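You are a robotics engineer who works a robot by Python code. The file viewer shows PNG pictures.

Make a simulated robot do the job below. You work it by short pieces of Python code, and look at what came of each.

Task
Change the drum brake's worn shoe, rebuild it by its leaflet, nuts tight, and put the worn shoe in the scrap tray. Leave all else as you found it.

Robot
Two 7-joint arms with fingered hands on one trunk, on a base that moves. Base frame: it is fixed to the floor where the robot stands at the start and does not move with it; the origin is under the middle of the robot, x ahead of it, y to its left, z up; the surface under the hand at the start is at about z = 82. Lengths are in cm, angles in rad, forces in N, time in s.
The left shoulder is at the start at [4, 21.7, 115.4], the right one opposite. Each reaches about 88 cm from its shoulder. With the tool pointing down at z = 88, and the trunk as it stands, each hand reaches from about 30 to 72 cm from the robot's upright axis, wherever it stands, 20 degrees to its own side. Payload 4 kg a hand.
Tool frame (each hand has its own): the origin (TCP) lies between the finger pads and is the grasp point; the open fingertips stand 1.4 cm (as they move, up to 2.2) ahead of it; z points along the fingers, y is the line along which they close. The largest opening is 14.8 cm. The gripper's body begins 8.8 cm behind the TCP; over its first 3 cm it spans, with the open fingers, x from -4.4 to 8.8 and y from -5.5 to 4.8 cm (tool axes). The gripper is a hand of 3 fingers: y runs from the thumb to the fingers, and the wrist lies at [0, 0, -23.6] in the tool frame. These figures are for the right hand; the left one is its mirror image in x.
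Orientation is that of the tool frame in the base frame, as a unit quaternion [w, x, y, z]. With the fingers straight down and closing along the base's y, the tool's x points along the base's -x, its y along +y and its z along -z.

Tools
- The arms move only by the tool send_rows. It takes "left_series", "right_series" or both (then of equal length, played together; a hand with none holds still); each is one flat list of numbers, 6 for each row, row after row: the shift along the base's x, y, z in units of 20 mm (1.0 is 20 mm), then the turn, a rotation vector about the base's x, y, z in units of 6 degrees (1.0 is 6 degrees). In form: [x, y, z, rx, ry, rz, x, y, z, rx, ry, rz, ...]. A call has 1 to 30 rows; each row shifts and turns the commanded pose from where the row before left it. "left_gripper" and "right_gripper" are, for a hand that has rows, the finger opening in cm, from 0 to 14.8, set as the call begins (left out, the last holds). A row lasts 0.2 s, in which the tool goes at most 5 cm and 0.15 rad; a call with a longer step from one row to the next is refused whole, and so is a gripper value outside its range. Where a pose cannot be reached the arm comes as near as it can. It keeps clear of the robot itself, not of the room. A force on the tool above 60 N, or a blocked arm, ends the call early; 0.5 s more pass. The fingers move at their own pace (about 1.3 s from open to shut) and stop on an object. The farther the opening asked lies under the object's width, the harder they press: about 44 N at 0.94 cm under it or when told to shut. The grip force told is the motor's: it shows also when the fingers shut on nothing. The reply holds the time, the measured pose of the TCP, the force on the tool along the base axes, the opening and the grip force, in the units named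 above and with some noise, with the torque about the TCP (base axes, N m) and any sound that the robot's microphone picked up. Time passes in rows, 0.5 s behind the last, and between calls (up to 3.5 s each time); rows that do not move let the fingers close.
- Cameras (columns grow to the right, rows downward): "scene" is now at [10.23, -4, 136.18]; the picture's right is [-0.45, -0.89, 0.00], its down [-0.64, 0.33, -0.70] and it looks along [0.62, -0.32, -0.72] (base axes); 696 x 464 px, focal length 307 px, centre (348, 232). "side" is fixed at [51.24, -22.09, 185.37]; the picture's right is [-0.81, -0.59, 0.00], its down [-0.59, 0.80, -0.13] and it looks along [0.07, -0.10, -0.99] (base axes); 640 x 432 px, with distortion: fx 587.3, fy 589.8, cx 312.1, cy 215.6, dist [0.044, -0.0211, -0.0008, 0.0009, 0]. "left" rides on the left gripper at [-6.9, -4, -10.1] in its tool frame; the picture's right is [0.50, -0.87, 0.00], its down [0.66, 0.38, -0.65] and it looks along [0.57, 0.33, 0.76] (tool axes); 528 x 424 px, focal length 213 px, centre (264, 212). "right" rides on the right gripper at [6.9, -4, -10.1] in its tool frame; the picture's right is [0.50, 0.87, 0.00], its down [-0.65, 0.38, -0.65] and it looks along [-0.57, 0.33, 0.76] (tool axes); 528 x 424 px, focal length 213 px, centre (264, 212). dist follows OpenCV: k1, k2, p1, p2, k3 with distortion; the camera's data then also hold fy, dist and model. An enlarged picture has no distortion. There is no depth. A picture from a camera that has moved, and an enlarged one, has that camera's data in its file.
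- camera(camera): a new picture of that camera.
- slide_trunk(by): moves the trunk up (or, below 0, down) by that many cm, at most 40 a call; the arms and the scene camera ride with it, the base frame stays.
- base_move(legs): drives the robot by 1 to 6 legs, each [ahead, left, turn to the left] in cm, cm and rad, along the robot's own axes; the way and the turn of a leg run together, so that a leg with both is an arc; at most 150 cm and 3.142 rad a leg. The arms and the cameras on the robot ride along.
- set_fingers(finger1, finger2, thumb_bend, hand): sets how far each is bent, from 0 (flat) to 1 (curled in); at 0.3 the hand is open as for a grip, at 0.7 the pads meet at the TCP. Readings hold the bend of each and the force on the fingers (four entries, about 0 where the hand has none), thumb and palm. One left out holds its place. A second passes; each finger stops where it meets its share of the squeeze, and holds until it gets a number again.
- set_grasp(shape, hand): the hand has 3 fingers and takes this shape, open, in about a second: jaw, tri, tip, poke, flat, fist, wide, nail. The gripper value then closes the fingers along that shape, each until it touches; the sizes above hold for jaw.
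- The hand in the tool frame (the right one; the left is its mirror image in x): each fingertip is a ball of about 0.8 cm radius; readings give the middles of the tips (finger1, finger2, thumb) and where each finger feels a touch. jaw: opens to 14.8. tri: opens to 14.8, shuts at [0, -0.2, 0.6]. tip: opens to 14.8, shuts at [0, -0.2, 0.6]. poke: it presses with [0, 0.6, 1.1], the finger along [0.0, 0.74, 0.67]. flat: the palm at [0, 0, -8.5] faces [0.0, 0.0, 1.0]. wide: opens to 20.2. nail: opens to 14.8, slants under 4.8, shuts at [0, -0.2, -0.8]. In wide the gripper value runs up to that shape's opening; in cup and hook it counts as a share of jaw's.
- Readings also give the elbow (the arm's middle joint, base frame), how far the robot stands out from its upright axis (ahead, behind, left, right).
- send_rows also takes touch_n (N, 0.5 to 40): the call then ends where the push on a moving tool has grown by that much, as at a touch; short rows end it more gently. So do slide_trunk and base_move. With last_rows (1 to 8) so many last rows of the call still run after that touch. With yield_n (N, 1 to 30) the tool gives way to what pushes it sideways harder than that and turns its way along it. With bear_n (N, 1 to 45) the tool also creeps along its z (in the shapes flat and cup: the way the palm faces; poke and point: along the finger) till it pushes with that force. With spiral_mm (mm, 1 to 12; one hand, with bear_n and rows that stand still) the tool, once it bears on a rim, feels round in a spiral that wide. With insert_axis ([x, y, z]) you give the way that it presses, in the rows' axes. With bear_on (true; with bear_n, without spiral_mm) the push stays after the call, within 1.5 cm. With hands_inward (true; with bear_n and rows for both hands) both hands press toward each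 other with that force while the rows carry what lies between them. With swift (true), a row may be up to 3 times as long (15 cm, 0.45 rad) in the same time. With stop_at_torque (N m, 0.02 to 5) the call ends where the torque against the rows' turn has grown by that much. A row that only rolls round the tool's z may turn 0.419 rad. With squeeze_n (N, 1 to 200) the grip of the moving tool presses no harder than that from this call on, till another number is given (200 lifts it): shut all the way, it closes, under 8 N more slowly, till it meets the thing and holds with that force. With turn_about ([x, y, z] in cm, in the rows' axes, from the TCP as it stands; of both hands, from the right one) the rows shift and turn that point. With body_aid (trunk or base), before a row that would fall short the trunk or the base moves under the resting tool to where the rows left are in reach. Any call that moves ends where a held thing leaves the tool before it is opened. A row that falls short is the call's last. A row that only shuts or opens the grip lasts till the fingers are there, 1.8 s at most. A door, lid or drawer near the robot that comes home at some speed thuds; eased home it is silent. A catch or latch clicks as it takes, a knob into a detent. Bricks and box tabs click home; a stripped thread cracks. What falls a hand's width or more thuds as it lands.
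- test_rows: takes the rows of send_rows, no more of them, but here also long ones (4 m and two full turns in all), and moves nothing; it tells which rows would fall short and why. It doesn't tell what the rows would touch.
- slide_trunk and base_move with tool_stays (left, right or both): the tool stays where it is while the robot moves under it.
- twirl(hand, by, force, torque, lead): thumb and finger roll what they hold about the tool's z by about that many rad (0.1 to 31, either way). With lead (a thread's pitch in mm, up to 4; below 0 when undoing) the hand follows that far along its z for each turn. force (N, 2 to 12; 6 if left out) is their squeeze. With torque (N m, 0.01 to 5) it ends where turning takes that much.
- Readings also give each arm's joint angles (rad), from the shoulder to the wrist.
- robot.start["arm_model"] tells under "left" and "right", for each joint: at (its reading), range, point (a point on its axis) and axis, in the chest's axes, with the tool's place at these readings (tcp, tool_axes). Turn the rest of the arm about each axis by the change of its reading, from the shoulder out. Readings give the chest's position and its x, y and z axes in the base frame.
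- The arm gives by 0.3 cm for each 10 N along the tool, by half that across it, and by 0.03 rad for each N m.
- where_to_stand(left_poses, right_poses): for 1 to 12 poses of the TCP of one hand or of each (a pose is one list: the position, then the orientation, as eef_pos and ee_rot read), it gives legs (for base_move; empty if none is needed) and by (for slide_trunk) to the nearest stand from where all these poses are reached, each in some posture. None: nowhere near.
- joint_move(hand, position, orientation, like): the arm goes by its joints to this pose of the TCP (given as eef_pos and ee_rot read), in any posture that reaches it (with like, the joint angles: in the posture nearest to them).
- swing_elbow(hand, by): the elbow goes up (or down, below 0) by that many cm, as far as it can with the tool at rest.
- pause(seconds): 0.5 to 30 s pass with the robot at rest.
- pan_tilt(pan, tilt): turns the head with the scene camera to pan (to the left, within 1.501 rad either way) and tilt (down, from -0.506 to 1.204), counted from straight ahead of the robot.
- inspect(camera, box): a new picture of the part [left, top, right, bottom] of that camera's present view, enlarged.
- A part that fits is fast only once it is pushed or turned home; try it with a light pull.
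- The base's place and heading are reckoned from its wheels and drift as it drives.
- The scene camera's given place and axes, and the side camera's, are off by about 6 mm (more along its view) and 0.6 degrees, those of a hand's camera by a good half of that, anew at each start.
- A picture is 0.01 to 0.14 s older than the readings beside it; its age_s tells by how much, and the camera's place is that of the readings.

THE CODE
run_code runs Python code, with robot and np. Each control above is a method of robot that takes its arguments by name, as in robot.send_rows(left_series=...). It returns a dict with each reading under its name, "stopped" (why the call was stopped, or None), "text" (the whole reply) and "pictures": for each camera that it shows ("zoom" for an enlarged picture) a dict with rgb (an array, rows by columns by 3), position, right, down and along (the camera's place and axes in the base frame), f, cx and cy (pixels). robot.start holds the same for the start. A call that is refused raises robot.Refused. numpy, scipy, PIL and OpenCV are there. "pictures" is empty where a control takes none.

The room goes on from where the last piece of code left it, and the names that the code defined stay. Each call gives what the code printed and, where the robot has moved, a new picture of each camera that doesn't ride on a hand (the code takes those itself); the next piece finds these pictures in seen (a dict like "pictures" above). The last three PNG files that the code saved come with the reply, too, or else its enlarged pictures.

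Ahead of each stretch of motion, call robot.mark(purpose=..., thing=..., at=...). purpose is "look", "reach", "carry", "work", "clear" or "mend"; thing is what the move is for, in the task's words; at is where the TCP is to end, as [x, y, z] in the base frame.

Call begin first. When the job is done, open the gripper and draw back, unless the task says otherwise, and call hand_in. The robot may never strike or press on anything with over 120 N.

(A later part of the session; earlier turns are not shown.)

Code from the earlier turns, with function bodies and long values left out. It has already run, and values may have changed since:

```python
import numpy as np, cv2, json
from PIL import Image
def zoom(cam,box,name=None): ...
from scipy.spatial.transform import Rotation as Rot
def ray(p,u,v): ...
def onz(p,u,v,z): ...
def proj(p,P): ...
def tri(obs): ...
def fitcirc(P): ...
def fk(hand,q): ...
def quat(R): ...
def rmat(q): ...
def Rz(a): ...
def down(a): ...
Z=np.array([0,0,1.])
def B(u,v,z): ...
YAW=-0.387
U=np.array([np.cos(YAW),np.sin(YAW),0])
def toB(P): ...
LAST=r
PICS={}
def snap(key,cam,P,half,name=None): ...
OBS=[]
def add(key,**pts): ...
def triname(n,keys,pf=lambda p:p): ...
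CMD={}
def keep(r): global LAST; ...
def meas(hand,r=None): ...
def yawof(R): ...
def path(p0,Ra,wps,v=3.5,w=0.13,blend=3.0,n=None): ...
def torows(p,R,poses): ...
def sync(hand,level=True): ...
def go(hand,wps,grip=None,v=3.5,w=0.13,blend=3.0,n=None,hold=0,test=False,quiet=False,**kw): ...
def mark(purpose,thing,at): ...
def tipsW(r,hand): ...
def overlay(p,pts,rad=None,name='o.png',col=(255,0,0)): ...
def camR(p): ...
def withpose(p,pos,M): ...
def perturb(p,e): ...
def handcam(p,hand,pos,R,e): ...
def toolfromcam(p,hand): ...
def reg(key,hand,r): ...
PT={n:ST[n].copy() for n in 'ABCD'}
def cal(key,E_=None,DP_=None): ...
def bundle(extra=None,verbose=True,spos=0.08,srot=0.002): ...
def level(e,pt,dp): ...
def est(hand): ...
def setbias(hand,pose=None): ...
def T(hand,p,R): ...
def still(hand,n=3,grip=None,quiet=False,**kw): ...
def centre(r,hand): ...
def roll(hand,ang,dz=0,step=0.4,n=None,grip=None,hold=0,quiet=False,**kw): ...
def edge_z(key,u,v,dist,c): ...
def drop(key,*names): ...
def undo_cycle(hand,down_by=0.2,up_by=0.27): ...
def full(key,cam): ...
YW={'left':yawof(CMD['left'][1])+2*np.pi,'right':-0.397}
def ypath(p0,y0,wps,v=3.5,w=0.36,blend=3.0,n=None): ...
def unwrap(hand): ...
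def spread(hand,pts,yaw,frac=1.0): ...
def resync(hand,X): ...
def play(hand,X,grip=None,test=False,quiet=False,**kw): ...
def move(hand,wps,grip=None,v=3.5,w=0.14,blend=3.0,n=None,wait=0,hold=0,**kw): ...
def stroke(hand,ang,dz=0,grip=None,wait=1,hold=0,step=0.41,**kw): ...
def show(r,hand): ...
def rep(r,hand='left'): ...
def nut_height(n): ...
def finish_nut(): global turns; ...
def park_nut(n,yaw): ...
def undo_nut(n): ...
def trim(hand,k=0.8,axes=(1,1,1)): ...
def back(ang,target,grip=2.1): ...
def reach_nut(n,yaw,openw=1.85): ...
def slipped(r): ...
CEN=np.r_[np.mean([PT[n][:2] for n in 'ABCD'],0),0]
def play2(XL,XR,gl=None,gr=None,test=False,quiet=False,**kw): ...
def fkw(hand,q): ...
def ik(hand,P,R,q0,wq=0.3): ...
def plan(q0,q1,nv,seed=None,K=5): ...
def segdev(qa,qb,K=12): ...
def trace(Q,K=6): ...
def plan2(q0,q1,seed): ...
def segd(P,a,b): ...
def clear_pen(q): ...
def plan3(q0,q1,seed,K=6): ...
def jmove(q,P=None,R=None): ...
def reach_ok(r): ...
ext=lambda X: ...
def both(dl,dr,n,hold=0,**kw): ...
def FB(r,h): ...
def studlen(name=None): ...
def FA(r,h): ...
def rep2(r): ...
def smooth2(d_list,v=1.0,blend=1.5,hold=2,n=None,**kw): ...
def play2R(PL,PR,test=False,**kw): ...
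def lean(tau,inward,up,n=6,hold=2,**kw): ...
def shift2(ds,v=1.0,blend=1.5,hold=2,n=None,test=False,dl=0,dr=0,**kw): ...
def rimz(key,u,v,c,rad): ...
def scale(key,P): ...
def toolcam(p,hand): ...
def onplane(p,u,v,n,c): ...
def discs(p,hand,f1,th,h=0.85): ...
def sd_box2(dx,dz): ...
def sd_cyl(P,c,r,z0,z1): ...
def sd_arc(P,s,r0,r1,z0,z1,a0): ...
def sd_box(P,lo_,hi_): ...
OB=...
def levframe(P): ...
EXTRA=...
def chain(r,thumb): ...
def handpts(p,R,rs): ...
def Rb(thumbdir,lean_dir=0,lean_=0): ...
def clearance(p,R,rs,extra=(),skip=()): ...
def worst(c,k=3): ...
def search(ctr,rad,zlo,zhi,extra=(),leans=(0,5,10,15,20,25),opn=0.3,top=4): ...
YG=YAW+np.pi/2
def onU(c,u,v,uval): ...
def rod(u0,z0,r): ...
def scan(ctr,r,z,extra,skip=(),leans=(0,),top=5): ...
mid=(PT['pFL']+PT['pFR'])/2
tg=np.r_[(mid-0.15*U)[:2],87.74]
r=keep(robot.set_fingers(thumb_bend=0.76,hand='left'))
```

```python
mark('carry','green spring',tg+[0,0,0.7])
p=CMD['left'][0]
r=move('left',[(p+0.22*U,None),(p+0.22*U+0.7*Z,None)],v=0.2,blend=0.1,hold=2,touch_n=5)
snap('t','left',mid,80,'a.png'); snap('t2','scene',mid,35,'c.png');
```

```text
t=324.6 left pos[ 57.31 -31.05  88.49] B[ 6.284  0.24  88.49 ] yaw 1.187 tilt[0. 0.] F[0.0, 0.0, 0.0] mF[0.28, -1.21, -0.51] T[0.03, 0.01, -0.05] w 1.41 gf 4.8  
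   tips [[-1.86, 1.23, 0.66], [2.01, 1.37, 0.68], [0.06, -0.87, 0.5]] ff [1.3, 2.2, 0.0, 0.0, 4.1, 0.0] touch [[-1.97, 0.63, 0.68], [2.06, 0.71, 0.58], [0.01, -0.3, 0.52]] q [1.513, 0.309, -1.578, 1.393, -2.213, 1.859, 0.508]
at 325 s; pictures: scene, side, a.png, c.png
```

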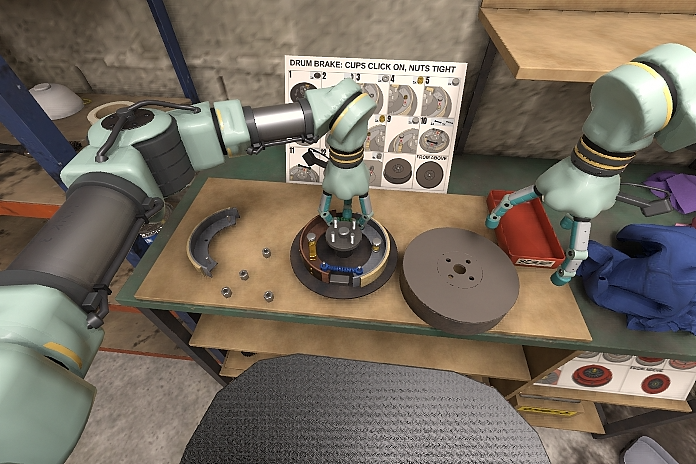

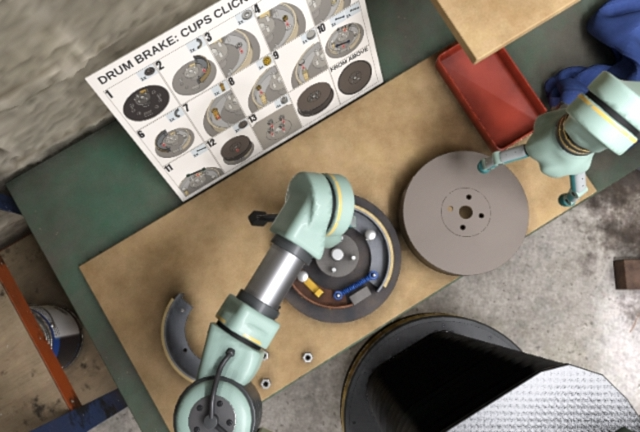

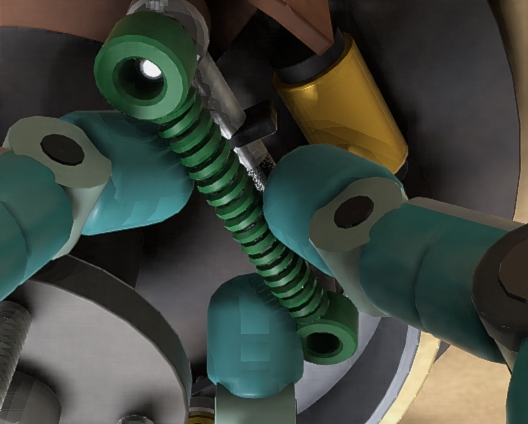

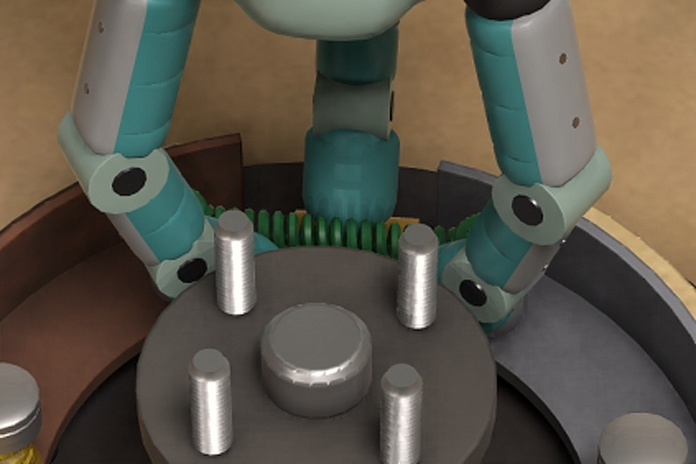

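```python
SPOT={'green':B(13.3,16,0),'strut':B(8.5,17.5,0),'blue':B(3.8,18.5,0)}
def park(name,thing,zt,lift=2.5,yaw=None,over=92.5):
    p=CMD['left'][0]; s=SPOT[name]+[0,0,zt]
    mark('carry',thing,s)
    r=move('left',[(p+lift*Z,None)],v=0.6,touch_n=4)
    if r['stopped']: return r
    r=move('left',spread('left',[np.r_[p[:2]+0.1*(s-p)[:2],over],np.r_[s[:2],90],s+0.7*Z],YW['left'] if yaw is None else yaw,0.85),v=2.5,quiet=True)
    if r['stopped']: show(r,'left'); return r
    return move('left',[(s-0.7*Z,None)],v=0.2,touch_n=1.5)
r=park('green','green spring',84.75)
snap('t','left',SPOT['green']+84*Z,95,'a.png'); snap('st_s','scene',mid,28,'b.png'); snap('st_d','side',mid,42,'c.png');
```

```text
t=326.5 left pos[ 57.15 -31.11  90.98] B[ 6.159  0.124 90.98 ] yaw 1.188 tilt[0. 0.] F[0.2, -0.8, -0.2] mFNone T[-0.06, 0.02, 0.01] w 1.41 gf 3.7  
   tips [[-1.87, 1.22, 0.6], [2.01, 1.37, 0.68], [-0.02, -0.75, 0.5]] ff [2.0, 1.6, 0.0, 0.1, 3.4, 0.0] touch [[-1.91, 0.77, 0.71], [2.22, 0.85, 0.5], [0.01, -0.2, 0.49]] q [1.56, 0.312, -1.574, 1.401, -2.189, 1.895, 0.496]
t=331.2 left pos[ 69.74 -19.09  84.81] B[13.281 16.006 84.81 ] yaw 1.188 tilt[0. 0.] F[1.0, -0.4, 0.9] mFNone T[0.0, -0.02, 0.0] w 1.4 gf 4.8 STOP: stopped in row 7 (left hand): the force on the tool changed by as much as was asked; the commanded pose now li 
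   tips [[-1.87, 1.22, 0.6], [2.01, 1.37, 0.68], [-0.02, -0.75, 0.5]] ff [2.8, 2.6, 0.0, 0.0, 3.8, 0.1] touch [[-1.95, 0.64, 0.93], [2.22, 0.77, 0.77], [0.02, -0.26, 0.39]] q [1.484, 0.475, -1.634, 1.072, -2.122, 1.731, 0.086]
at 331 s; pictures: scene, side, a.png, b.png, c.png
```

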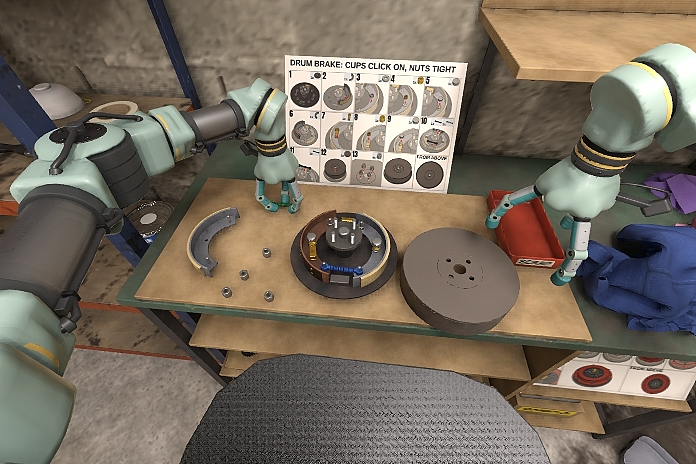

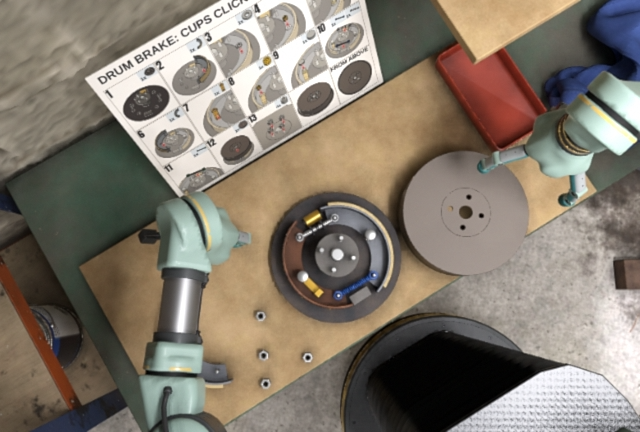

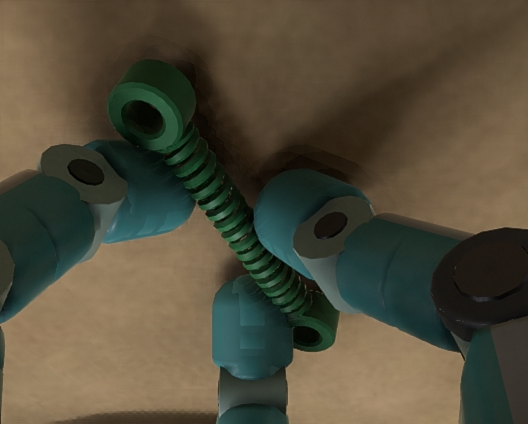

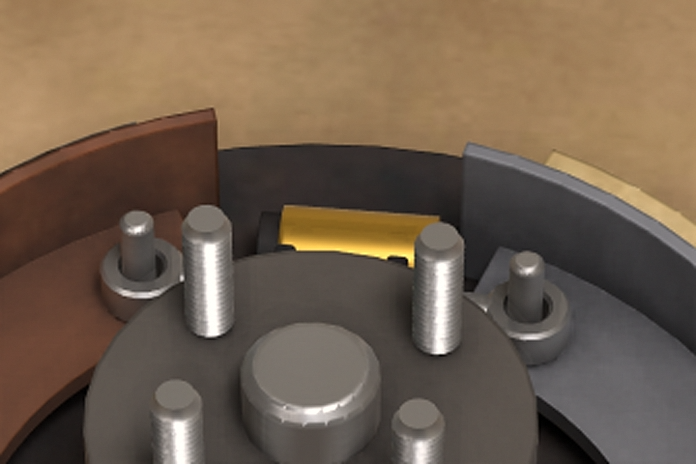

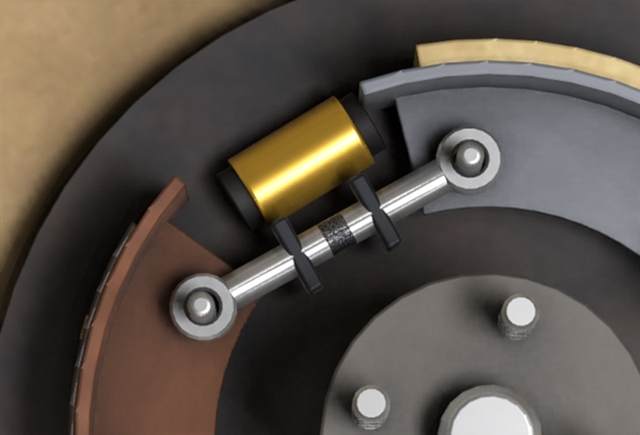

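```python
add('st_d',pFL=(201,305),pFR=(470,156),A=(520,311),B=(372,402)); add('st_s',pFL=(136,219),pFR=(526,259),A=(439,235),B=(205,218),D=(176,394),C=(417,414),hub=(309,367))
bundle(level,verbose=False); print([toB(PT[n]) for n in ('pFL','pFR','pNL','pNR','cup')])
cs,cd=cal('st_s'),cal('st_d')
print('strut eye top/bottom',rimz('st_s',525,338,PT['pFR'],0.70),rimz('st_s',524,364,PT['pFR'],0.70))
for z0 in (85.3,85.6):
    e1=toB(onz(cd,318,192,z0)); e2=toB(onz(cd,285,128,z0)); u0=(e1[0]+e2[0])/2; rr=(e2[0]-e1[0])/2
    o,d=ray(cs,360,210); ob=toB(o); db=np.array([d@U,d[2]]); db/=np.linalg.norm(db); nrm=np.array([-db[1],db[0]])
    print(z0,'u0',round(u0,2),'r',round(rr,2),'tangent dist',round(float((np.array([ob[0],ob[2]])-[u0,z0])@nrm),2))
for nm,a,b in (('rib L outer top',(288,247),(281,220)),('rib R outer top',(398,259),(358,179))):
    X,e=tri([(cs,*a),(cd,*b)]); print(nm,toB(X),e)
p=CMD['left'][0]; mark('clear','green spring',p+3*Z)
r=move('left',[(p+3*Z,None)],grip=2.85,wait=3,v=1.2)
snap('t','left',SPOT['green']+84*Z,95,'a.png');
```

```text
[array([ 6.145,  3.696, 88.144]), array([ 6.088, -3.059, 88.055]), array([-5.365,  3.589, 87.944]), array([-5.382, -3.172, 87.946]), array([ 0.427,  6.782, 88.696])]
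strut eye top/bottom 86.70901771314786 86.04046821758027
85.3 u0 8.11 r 0.81 tangent dist 1.02
85.6 u0 8.08 r 0.81 tangent dist 0.83
rib L outer top [ 7.041  1.369 86.822] [0.02, 0.02]
rib R outer top [ 6.928 -0.572 86.839] [0.01, 0.01]
t=333.2 left pos[ 69.83 -18.97  87.71] B[13.319 16.151 87.71 ] yaw 1.188 tilt[0. 0.] F[-0.2, 0.2, 0.2] mFNone T[0.02, -0.02, -0.02] w 2.83 gf 0.0  
   tips [[-1.9, 1.1, 0.59], [1.89, 1.18, 0.62], [-0.01, -2.27, 0.53]] ff [0.0, 0.1, 0.0, 0.0, 0.0, 0.0] touch None q [1.539, 0.483, -1.642, 1.093, -2.11, 1.78, 0.072]
at 333 s; pictures: scene, side, a.png
```

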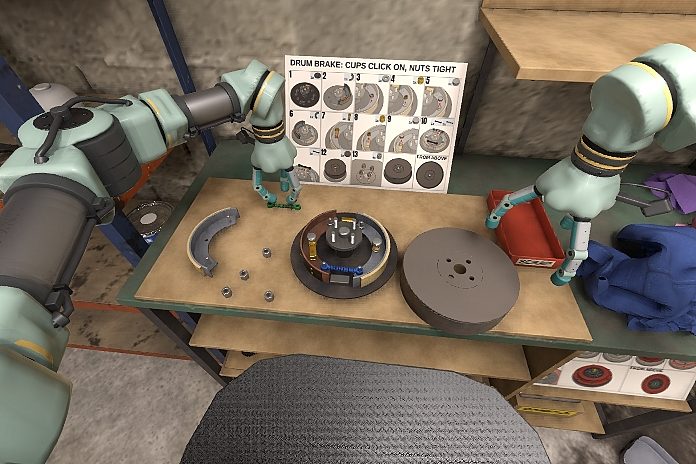

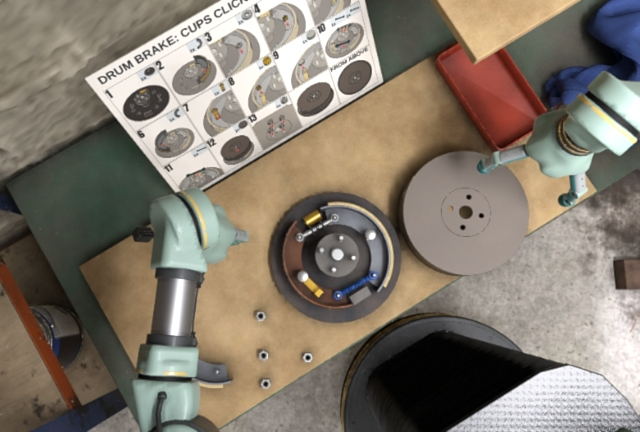

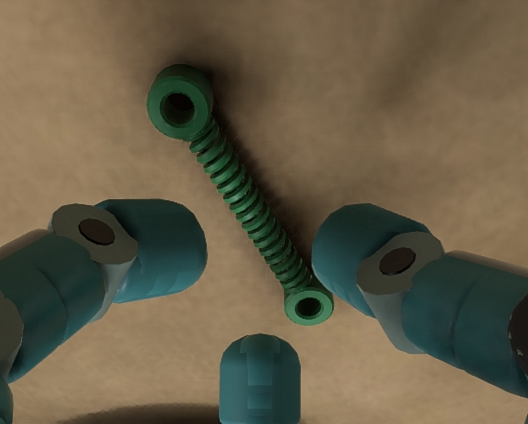

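```python
for i,o in enumerate(OBS):
    if o[0] in ('st_d','st_s') and o[1] in ('pFL','pFR'): OBS[i]=(o[0],o[1]+'2',o[2],o[3])
bundle(level,verbose=False); print([toB(PT[n]) for n in ('pFL','pFR','pFL2','pFR2')])
OB['wcyl']=lambda P:sd_box2(np.hypot(P[:,0]-7.72,P[:,2]-85.63)-0.81,np.abs(P[:,1])-1.85)
for ln in (0,8,12,15):
    R=Rb(0,180,ln); f=np.array([5.76-1.12,0,86.38+0.38-2.05*np.sin(np.radians(ln))]); p=f-R@[0,1.1,0.6]
    print(ln,'fingers z',f[2].round(2),'thumb',(p+R@[0,-1.15,0.6]),worst(clearance(p,R,[2.2,2.2,1.15]),4))
# moves with a lean
LN={'left':np.zeros(2),'right':np.zeros(2)}
def leanvec(dirdeg,deg):
    a=np.radians(dirdeg)+YAW; return np.radians(deg)*np.array([-np.sin(a),np.cos(a)])
def RX(x): return Rot.from_rotvec([x[4],x[5],0]).as_matrix()@down(x[3])
def state(hand): return np.r_[CMD[hand][0],YW[hand],LN[hand]]
def setstate(hand,x): CMD[hand]=(np.array(x[:3],float),RX(x)); YW[hand]=float(x[3]); LN[hand]=np.array(x[4:6],float)
def xpath(x0,wps,v=3.5,w=0.13,blend=3.0,n=None):
    P=[np.array(x0,float)]
    for wp in wps:
        wp=list(wp)+[None]*(3-len(wp)); P.append(np.r_[wp[0],P[-1][3] if wp[1] is None else wp[1],P[-1][4:] if wp[2] is None else wp[2]])
    P=np.array(P); vs=v if hasattr(v,'__len__') else [v]*len(wps)
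    segs=[max(np.linalg.norm(P[i+1,:3]-P[i,:3])/vs[i],np.linalg.norm(P[i+1,3:]-P[i,3:])/w,1e-3) for i in range(len(P)-1)]
    Tt=np.r_[0,np.cumsum(segs)]; lin=lambda t:np.array([np.interp(t,Tt,P[:,k]) for k in range(6)])
    def pos(t):
        for i in range(1,len(Tt)-1):
            h=min(blend/max(vs[i-1],vs[i]),segs[i-1]/2,segs[i]/2)
            if abs(t-Tt[i])<h:
                s=(t-Tt[i]+h)/(2*h); return (1-s)**2*lin(Tt[i]-h)+2*s*(1-s)*P[i]+s*s*lin(Tt[i]+h)
        return lin(t)
    if n is None: n=int(np.ceil(Tt[-1]))+(2 if Tt[-1]>2 else (1 if Tt[-1]>0.6 else 0))
    wt=np.ones(n)
    if n>=4: wt[0]=.45; wt[-1]=.3; wt[-2]=.7
    elif n>=2: wt[-1]=.5
    return [pos(t) for t in np.minimum(np.cumsum(wt)/wt.sum()*Tt[-1],Tt[-1])]
def xresync(hand,X):
    pm,Rm=est(hand); X=np.array(X); best=None
    for i in range(len(X)-1):
        for s in np.linspace(0,1,11):
            x=X[i]+s*(X[i+1]-X[i]); e=np.linalg.norm(x[:3]-pm)+5*Rot.from_matrix(RX(x)@Rm.T).magnitude()
            if best is None or e<best[0]: best=(e,x)
    x=best[1]
    if 'measured one' in (LAST['stopped'] or '') or best[0]>0.7: x=np.r_[pm,x[3:]]; print('resync to measured',round(best[0],2))
    setstate(hand,x)
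def short(r): return any('out of reach' in l for l in r['text'].split('\n'))
def xplay(hand,X,grip=None,test=False,quiet=False,check=False,**kw):
    x0=state(hand); a={hand+'_series':torows(*CMD[hand],[(x[:3],RX(x)) for x in X])}
    if test or check:
        r=robot.test_rows(**a)
        if test: print(len(X),r['text'].split('\n')[0]); return r
        assert reach_ok(r),r['text']
    if grip is not None: a[hand+'_gripper']=float(grip)
    r=keep(robot.send_rows(**a,**kw))
    if r['stopped'] or short(r): xresync(hand,[x0]+list(X))
    else: setstate(hand,X[-1])
    if not quiet: show(r,hand)
    return r
def move(hand,wps,grip=None,v=3.5,w=0.13,blend=3.0,n=None,wait=0,hold=0,**kw):
    x0=state(hand); X=xpath(x0,wps,v,w,blend,n); X=[x0]*wait+X+[X[-1]]*hold
    return xplay(hand,X,grip,check=np.linalg.norm(X[-1]-x0)>5,**kw)
def spread(hand,pts,yaw=None,frac=1.0,ln=None):
    P=np.array([CMD[hand][0]]+list(pts)); s=np.r_[0,np.cumsum(np.linalg.norm(np.diff(P,axis=0),axis=1))]; s=np.minimum(s/s[-1]/frac,1)
    yaw=YW[hand] if yaw is None else yaw; ln=LN[hand] if ln is None else np.array(ln,float)
    return [(P[i],YW[hand]+(yaw-YW[hand])*s[i],LN[hand]+(ln-LN[hand])*s[i]) for i in range(1,len(P))]
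def still(hand,n=3,grip=None,**kw): return xplay(hand,[state(hand)]*n,grip,**kw)
def stroke(hand,ang,dz=0,grip=None,wait=1,hold=0,step=0.41,**kw):
    x=state(hand); n=int(np.ceil(abs(ang)/step-1e-9)); X=[x]*wait+[x+np.array([0,0,dz,ang,0,0])*(i+1)/n for i in range(n)]; X+=[X[-1]]*hold
    return xplay(hand,X,grip,**kw)
mid=(PT['pFL2']+PT['pFR2'])/2
ln=leanvec(180,11); R=RX(np.r_[0,0,0,YG,ln]); f=np.r_[(mid-1.14*U)[:2],86.33]; tg=f-R@[0,1.1,0.6]; print(toB(tg))
mark('reach','strut',tg)
r=move('left',spread('left',[np.r_[CMD['left'][0][:2],92.5],tg+[0,0,7.5]+1.0*U,tg+[0,0,4.2]+0.6*U],YG,0.8,ln),v=2.8,hold=2)
snap('l23','left',mid,85,'a.png'); reg('l23','left',r)
for n in ('pFL2','pFR2','A','B'): print(n,proj(cal('l23'),PT[n]))
```

```text
[array([ 6.126,  3.626, 88.038]), array([ 6.129, -3.155, 88.045]), array([ 6.235,  3.911, 88.076]), array([ 5.955, -2.832, 88.075])]
0 fingers z 86.76 thumb [ 6.89 -0.   86.76] [('wcyl', -0.21, 2), ('webL', 0.22, 0), ('webR', 0.22, 1), ('posts', 0.66, 0)]
8 fingers z 86.47 thumb [ 6.868 -0.    86.788] [('wcyl', -0.17, 2), ('webL', 0.07, 0), ('webR', 0.07, 1), ('flange', 0.53, 1)]
12 fingers z 86.33 thumb [ 6.841 -0.    86.802] [('wcyl', -0.15, 2), ('webL', 0.02, 0), ('webR', 0.02, 1), ('flange', 0.4, 1)]
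15 fingers z 86.23 thumb [ 6.813 -0.    86.812] [('wcyl', -0.12, 2), ('webL', -0.01, 0), ('webR', -0.01, 1), ('flange', 0.32, 1)]
[ 5.92   0.539 87.129]
t=335.9 left pos[ 57.76 -30.96  91.5 ] B[ 6.667  0.493 91.5  ] yaw 1.185 tilt[ 0.175 -0.074] F[0.8, 0.1, 0.0] mF[0.08, 0.23, -0.25] T[0.0, -0.02, 0.02] w 2.83 gf 0.1  
   tips [[-1.9, 1.1, 0.59], [1.89, 1.18, 0.62], [-0.01, -2.27, 0.53]] ff [0.0, 0.0, 0.0, 0.0, 0.1, 0.1] touch None q [1.576, 0.374, -1.597, 1.607, -2.307, 1.787, 0.7]
pFL2 [[180.434  98.724]]
pFR2 [[321.74  311.778]]
A [[184.888 476.97 ]]
B [[ 67.726 376.753]]
at 336 s; pictures: scene, side, a.png
```

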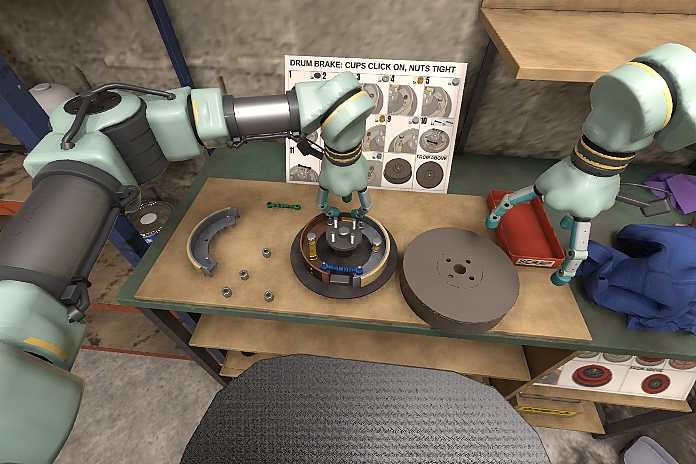

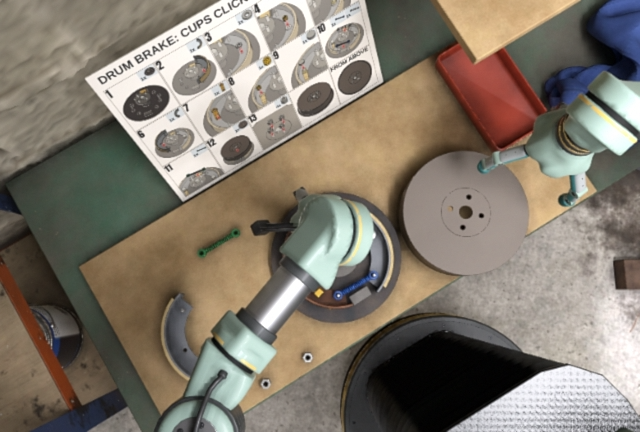

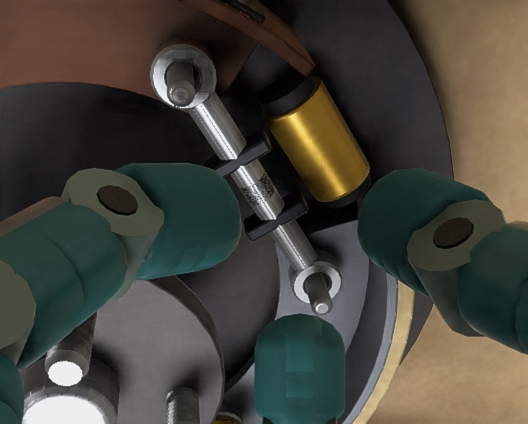

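```python
add('l23',pFL2=(180,96),pFR2=(321,309),B=(64,372))
r=keep(robot.set_fingers(thumb_bend=0.675,hand='left')); show(r,'left')
print(trim('left',0.8))
dv=PT['pFL2']-PT['pFR2']; ys=np.arctan2(dv[1],dv[0]); print(ys,YG)
R=RX(np.r_[0,0,0,ys,ln]); f=np.r_[(mid-1.17*Rz(ys-np.pi/2)@[1,0,0])[:2],86.33]; tg=f-R@[0,1.14,0.6]
r=move('left',[(tg+[0,0,2.2]+0.1*U,ys),(tg+[0,0,0.9],None),(tg,None)],v=[1.0,0.6,0.25],blend=0.5,touch_n=3,hold=2)
print(toB(est('left')[0]),toB(tg))
snap('t','left',mid,80,'a.png');
```

```text
t=336.8 left pos[ 57.77 -30.95  91.47] B[ 6.673  0.506 91.47 ] yaw 1.185 tilt[ 0.175 -0.074] F[-0.9, 0.0, -1.3] mF[-0.05, 0.08, -0.07] T[-0.01, 0.01, -0.01] w 1.68 gf 0.0  
   tips [[-1.9, 1.1, 0.59], [1.89, 1.18, 0.62], [-0.05, -1.36, 0.61]] ff [0.1, 0.0, 0.0, 0.0, 0.1, 0.1] touch None q [1.576, 0.375, -1.597, 1.607, -2.307, 1.785, 0.698]
[0.128 0.018 0.076]
1.1423033959238769 1.1837963267948965
t=340.1 left pos[ 56.88 -30.62  86.93] B[ 5.724  0.475 86.93 ] yaw 1.149 tilt[ 0.172 -0.071] F[0.0, -2.1, 1.3] mF[0.32, -1.48, 0.91] T[0.03, -0.01, 0.08] w 1.62 gf 0.9  
   tips [[-1.9, 1.1, 0.59], [2.07, 1.02, 0.58], [-0.05, -1.36, 0.61]] ff [0.0, 1.3, 0.1, 0.0, 0.6, 0.1] touch [None, [3.25, 2.71, -2.53], [-0.53, -1.43, 1.3]] q [1.501, 0.379, -1.625, 1.628, -2.353, 1.726, 0.717]
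[ 5.742  0.543 87.032] [ 5.93   0.54  87.136]
at 340 s; pictures: scene, side, a.png
```

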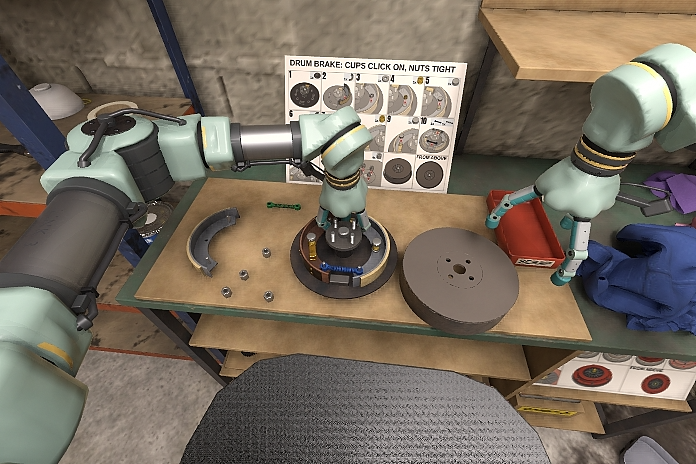

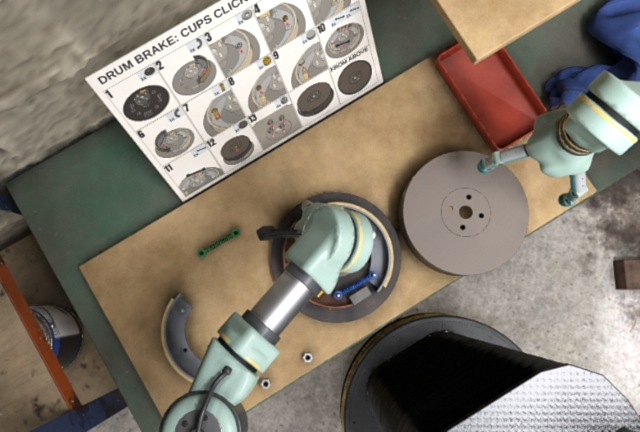

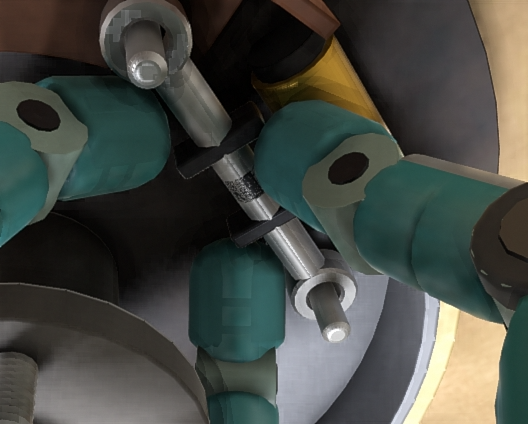

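```python
mark('work','strut',tg)
r=move('left',[(CMD['left'][0]+0.2*U+0.03*Z,None)],n=2,quiet=True)
r=keep(robot.set_fingers(thumb_bend=0.76,hand='left')); show(r,'left')
snap('t','left',mid,80,'a.png')
mark('carry','strut',tg+0.8*Z)
p=CMD['left'][0]
r=move('left',[(p+0.1*U,None),(p+0.15*U+0.8*Z,None)],v=0.2,blend=0.1,hold=2,touch_n=5)
snap('t','left',mid,80,'b.png'); snap('t2','scene',mid,35,'c.png');
```

```text
t=342.1 left pos[ 57.22 -30.74  87.12] B[ 6.084  0.493 87.12 ] yaw 1.145 tilt[ 0.172 -0.072] F[1.2, -1.2, 2.4] mF[0.15, -0.59, 1.65] T[0.01, 0.0, -0.03] w 1.23 gf 3.8  
   tips [[-1.94, 1.21, 0.69], [2.0, 1.17, 0.67], [-0.02, -0.8, 0.48]] ff [1.3, 2.2, 0.0, 0.1, 4.1, 0.0] touch [[-1.8, 0.59, 0.79], [1.72, 0.58, 0.8], [0.0, -0.19, 0.66]] q [1.503, 0.377, -1.625, 1.618, -2.351, 1.723, 0.71]
resync to measured 0.14
t=344.1 left pos[ 57.38 -30.65  87.74] B[ 6.198  0.636 87.74 ] yaw 1.147 tilt[ 0.17  -0.073] F[-0.7, 0.7, 0.4] mFNone T[0.0, 0.0, -0.03] w 0.66 gf 0.2 STOP: stopped in row 8 (left hand): the held thing left the tool; the commanded pose is now the measured one 
   tips [[-1.83, 1.03, 0.67], [1.98, 1.02, 0.67], [-0.01, 0.0, 0.12]] ff [0.4, 0.3, 0.0, 0.0, 0.1, 0.1] touch [[-1.86, 0.56, 1.48], None, None] q [1.515, 0.375, -1.621, 1.616, -2.34, 1.733, 0.703]
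at 344 s; pictures: scene, side, a.png, b.png, c.png
```

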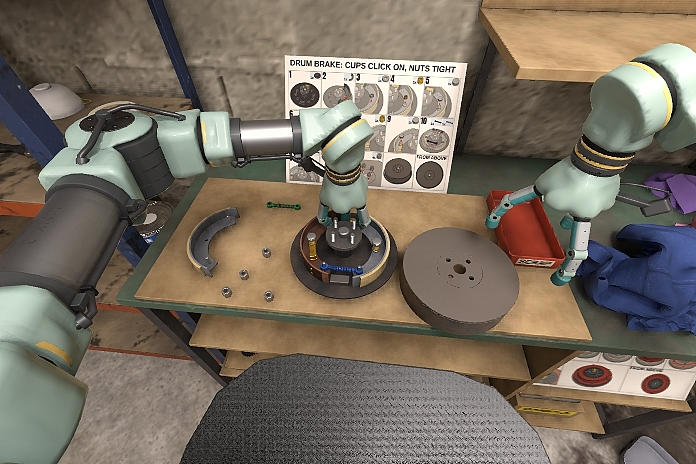

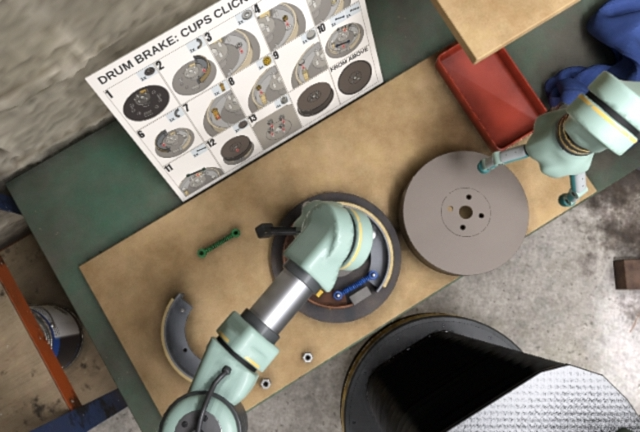

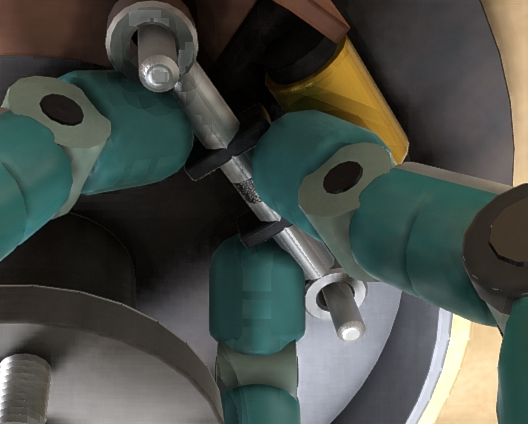

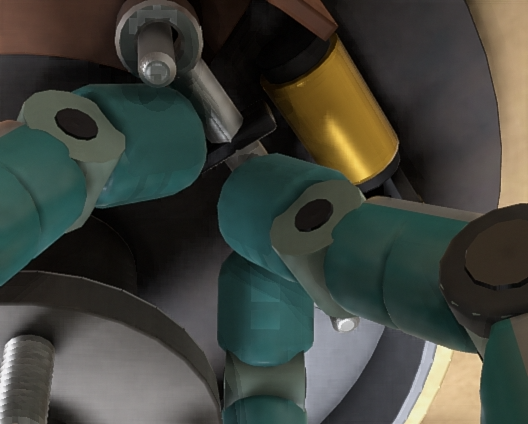

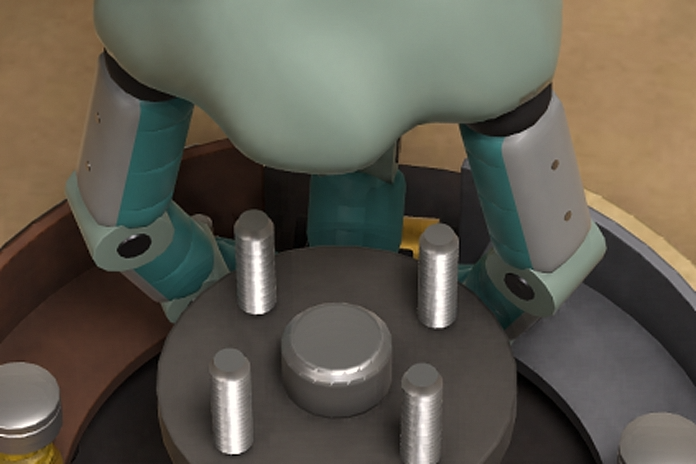

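```python
tg=B(5.97,0.52,86.8)
mark('mend','strut',tg)
r=keep(robot.set_fingers(thumb_bend=0.68,hand='left')); show(r,'left')
print(trim('left',0.7))
r=move('left',[(tg+0.6*Z,None),(tg,None)],v=[0.3,0.2],blend=0.1,touch_n=5,hold=2)
print(toB(est('left')[0]))
snap('t','left',mid,80,'a.png');
```

```text
t=344.9 left pos[ 57.38 -30.65  87.71] B[ 6.198  0.636 87.71 ] yaw 1.147 tilt[ 0.17  -0.073] F[-0.5, -0.5, 0.6] mF[-0.76, 0.0, 0.19] T[-0.05, 0.04, 0.01] w 1.34 gf 0.1  
   tips [[-1.83, 1.03, 0.67], [1.98, 1.02, 0.67], [-0.02, -1.17, 0.54]] ff [0.3, 0.3, 0.0, 0.0, 0.0, 0.0] touch [[-1.74, 0.73, 1.36], None, None] q [1.515, 0.375, -1.621, 1.616, -2.34, 1.733, 0.703]
[-0.001  0.001 -0.018]
t=346.9 left pos[ 57.08 -30.79  86.97] B[ 5.973  0.393 86.97 ] yaw 1.147 tilt[ 0.174 -0.072] F[0.8, 0.7, 3.7] mF[0.26, 0.59, 4.21] T[0.05, -0.05, 0.02] w 1.38 gf 3.0  
   tips [[-1.99, 0.96, 0.69], [1.98, 1.02, 0.67], [-0.02, -1.17, 0.54]] ff [0.8, 0.6, 0.0, 0.0, 4.5, 0.0] touch [[-1.25, 0.66, 0.71], [1.56, 0.58, 0.88], [-0.28, -1.05, 1.18]] q [1.499, 0.374, -1.627, 1.621, -2.353, 1.723, 0.716]
[ 5.941  0.421 86.982]
at 347 s; pictures: scene, side, a.png
```

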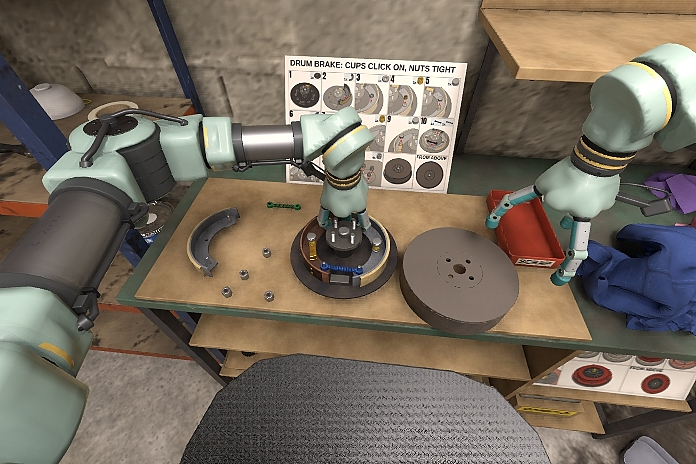

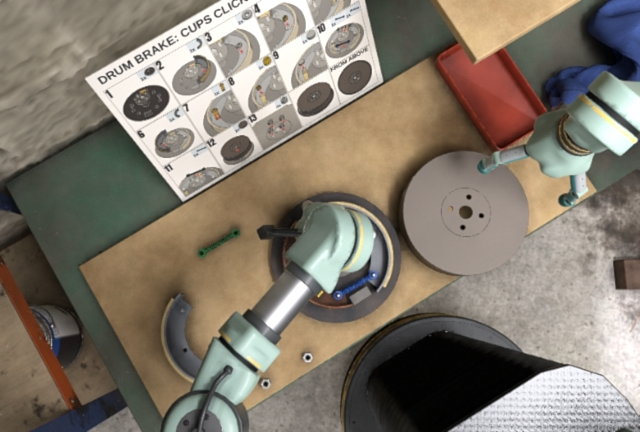

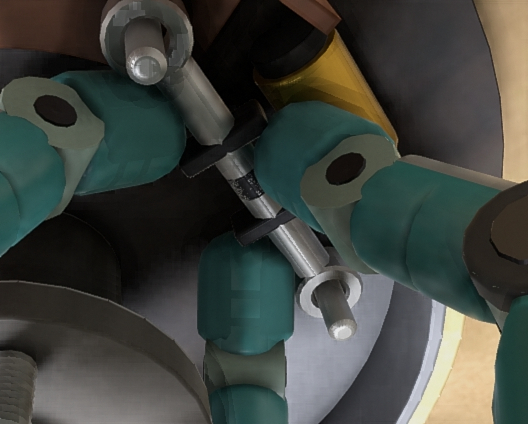

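```python
mark('work','strut',tg)
r=keep(robot.set_fingers(thumb_bend=0.72,hand='left')); show(r,'left'); print(r['left_bend'],toB(est('left')[0]))
snap('t','left',mid,80,'a.png');
```

```text
t=347.8 left pos[ 57.22 -30.94  86.97] B[ 6.16   0.307 86.97 ] yaw 1.145 tilt[ 0.177 -0.076] F[3.2, -1.5, 5.4] mF[0.87, -0.12, 4.85] T[-0.02, 0.0, -0.02] w 1.24 gf 7.0  
   tips [[-1.9, 1.25, 0.72], [1.92, 1.19, 0.7], [-0.01, -0.78, 0.56]] ff [2.4, 2.7, 0.0, 0.1, 8.1, 0.0] touch [[-1.58, 0.68, 0.87], [1.71, 0.68, 0.91], [0.02, -0.17, 0.8]] q [1.501, 0.374, -1.625, 1.62, -2.354, 1.721, 0.716]
[0.62, 0.62, 0.7] [ 6.04   0.316 86.994]
at 348 s; pictures: scene, side, a.png
```

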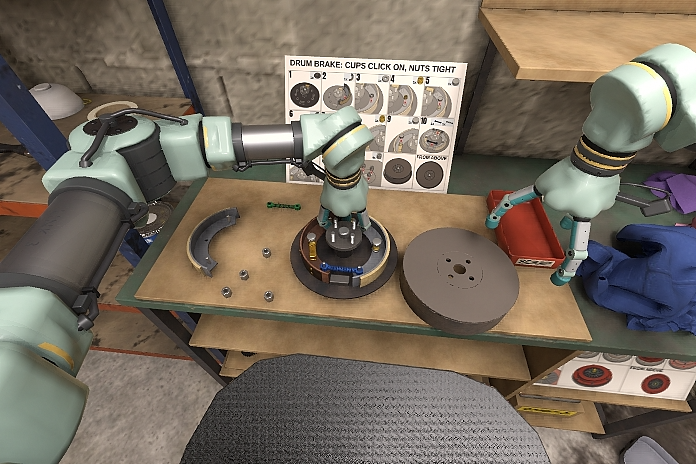

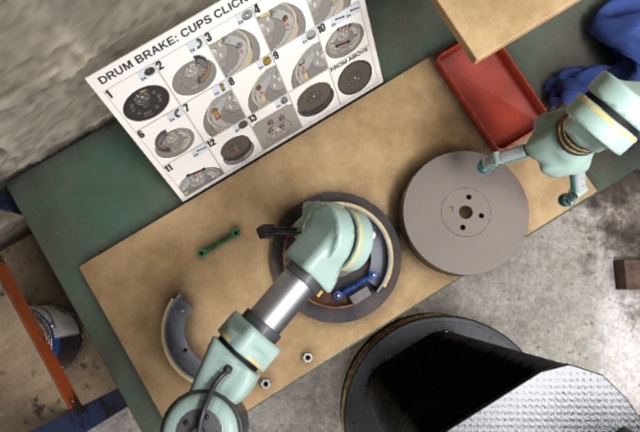

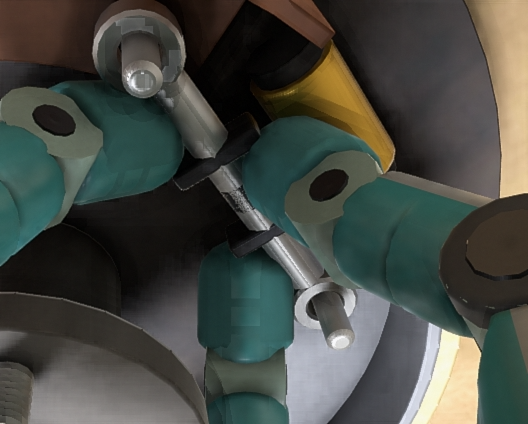

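```python
snap('l24','left',mid,80); reg('l24','left',LAST); c=cal('l24')
print('posts at fixed u,v',[ (n,proj(c,PT[n])) for n in ('pFL2','pFR2')])
for nm,uv in (('pFL',(142,83)),('pFR',(341,340))): print(nm,[toB(onz(c,*uv,z)) for z in (88.05,87.8)])
p=robot.camera(camera='left')['pictures']['left'];Image.fromarray(p['rgb']).resize((1056,848),Image.LANCZOS).save('b.png')
snap('t2','scene',CEN+[0,0,88],62,'c.png'); Image.fromarray(PICS['b_s']['rgb']).save('a.png')
```

```text
posts at fixed u,v [('pFL2', array([[138.884,  75.242]])), ('pFR2', array([[338.566, 342.009]]))]
pFL [array([ 6.192,  3.78 , 88.05 ]), array([ 6.131,  3.691, 87.8  ])]
pFR [array([ 6.013, -2.843, 88.05 ]), array([ 5.948, -3.103, 87.8  ])]
at 348 s; pictures: b.png, c.png, a.png
```

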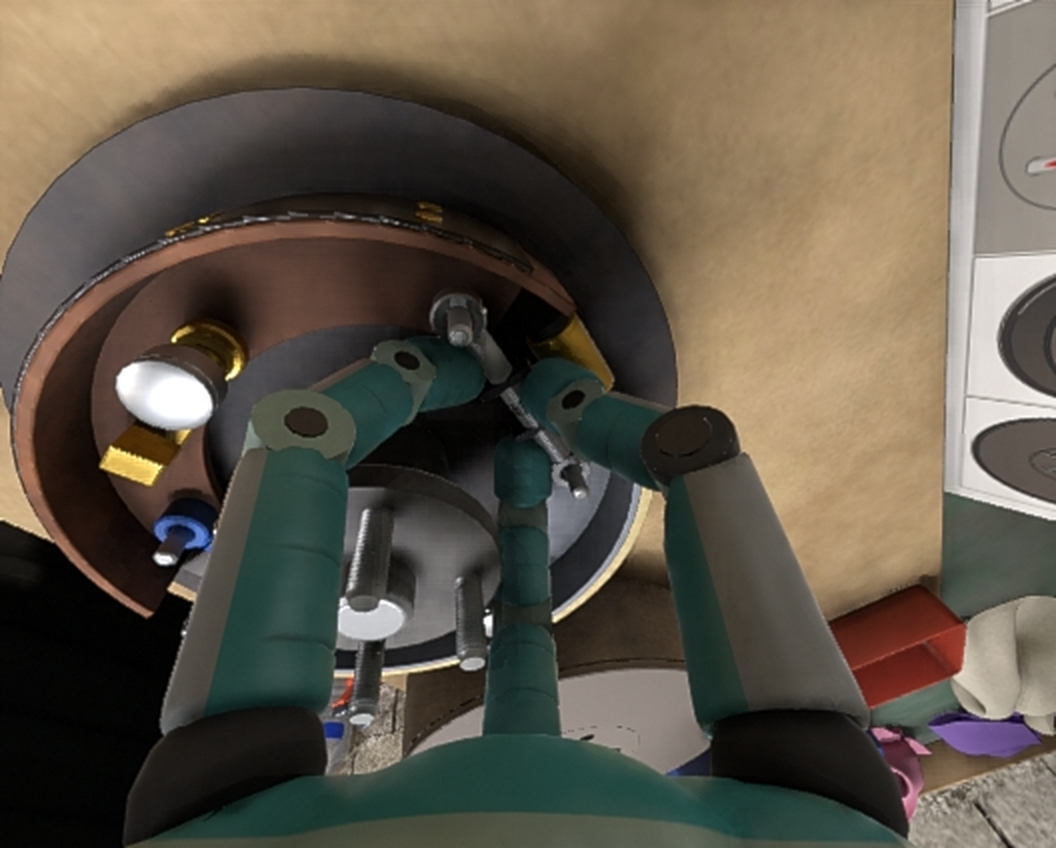

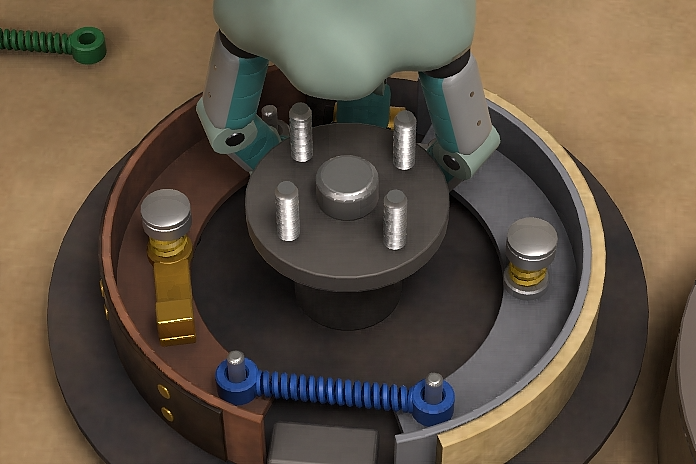

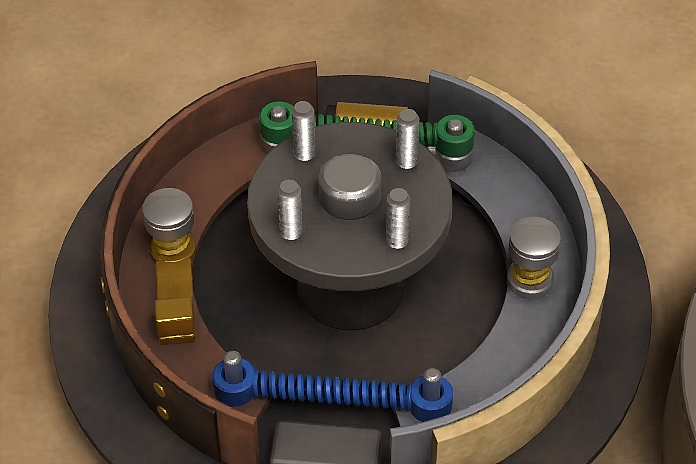

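```python
import inspect as _i
print(list(OB),list(EXTRA))
print(state('left'),toB(CMD['left'][0]))
p=snap('s_a','side',B(3,1,87),75,'a.png')
p=snap('s_b','scene',B(3,1,87),60,'b.png')
p=snap('s_c','left',B(6.05,0.31,86.3),70,'c.png')
```

```text
['flange', 'hubcol', 'studs', 'rimL', 'rimR', 'webL', 'webR', 'wcyl', 'anchor', 'posts', 'plate'] ['lever', 'pin', 'gcoil', 'bar', 'bcoil']
[ 57.125 -30.672  86.8     1.142  -0.072  -0.178] [ 5.97  0.52 86.8 ]
at 348 s; pictures: a.png, b.png, c.png
```

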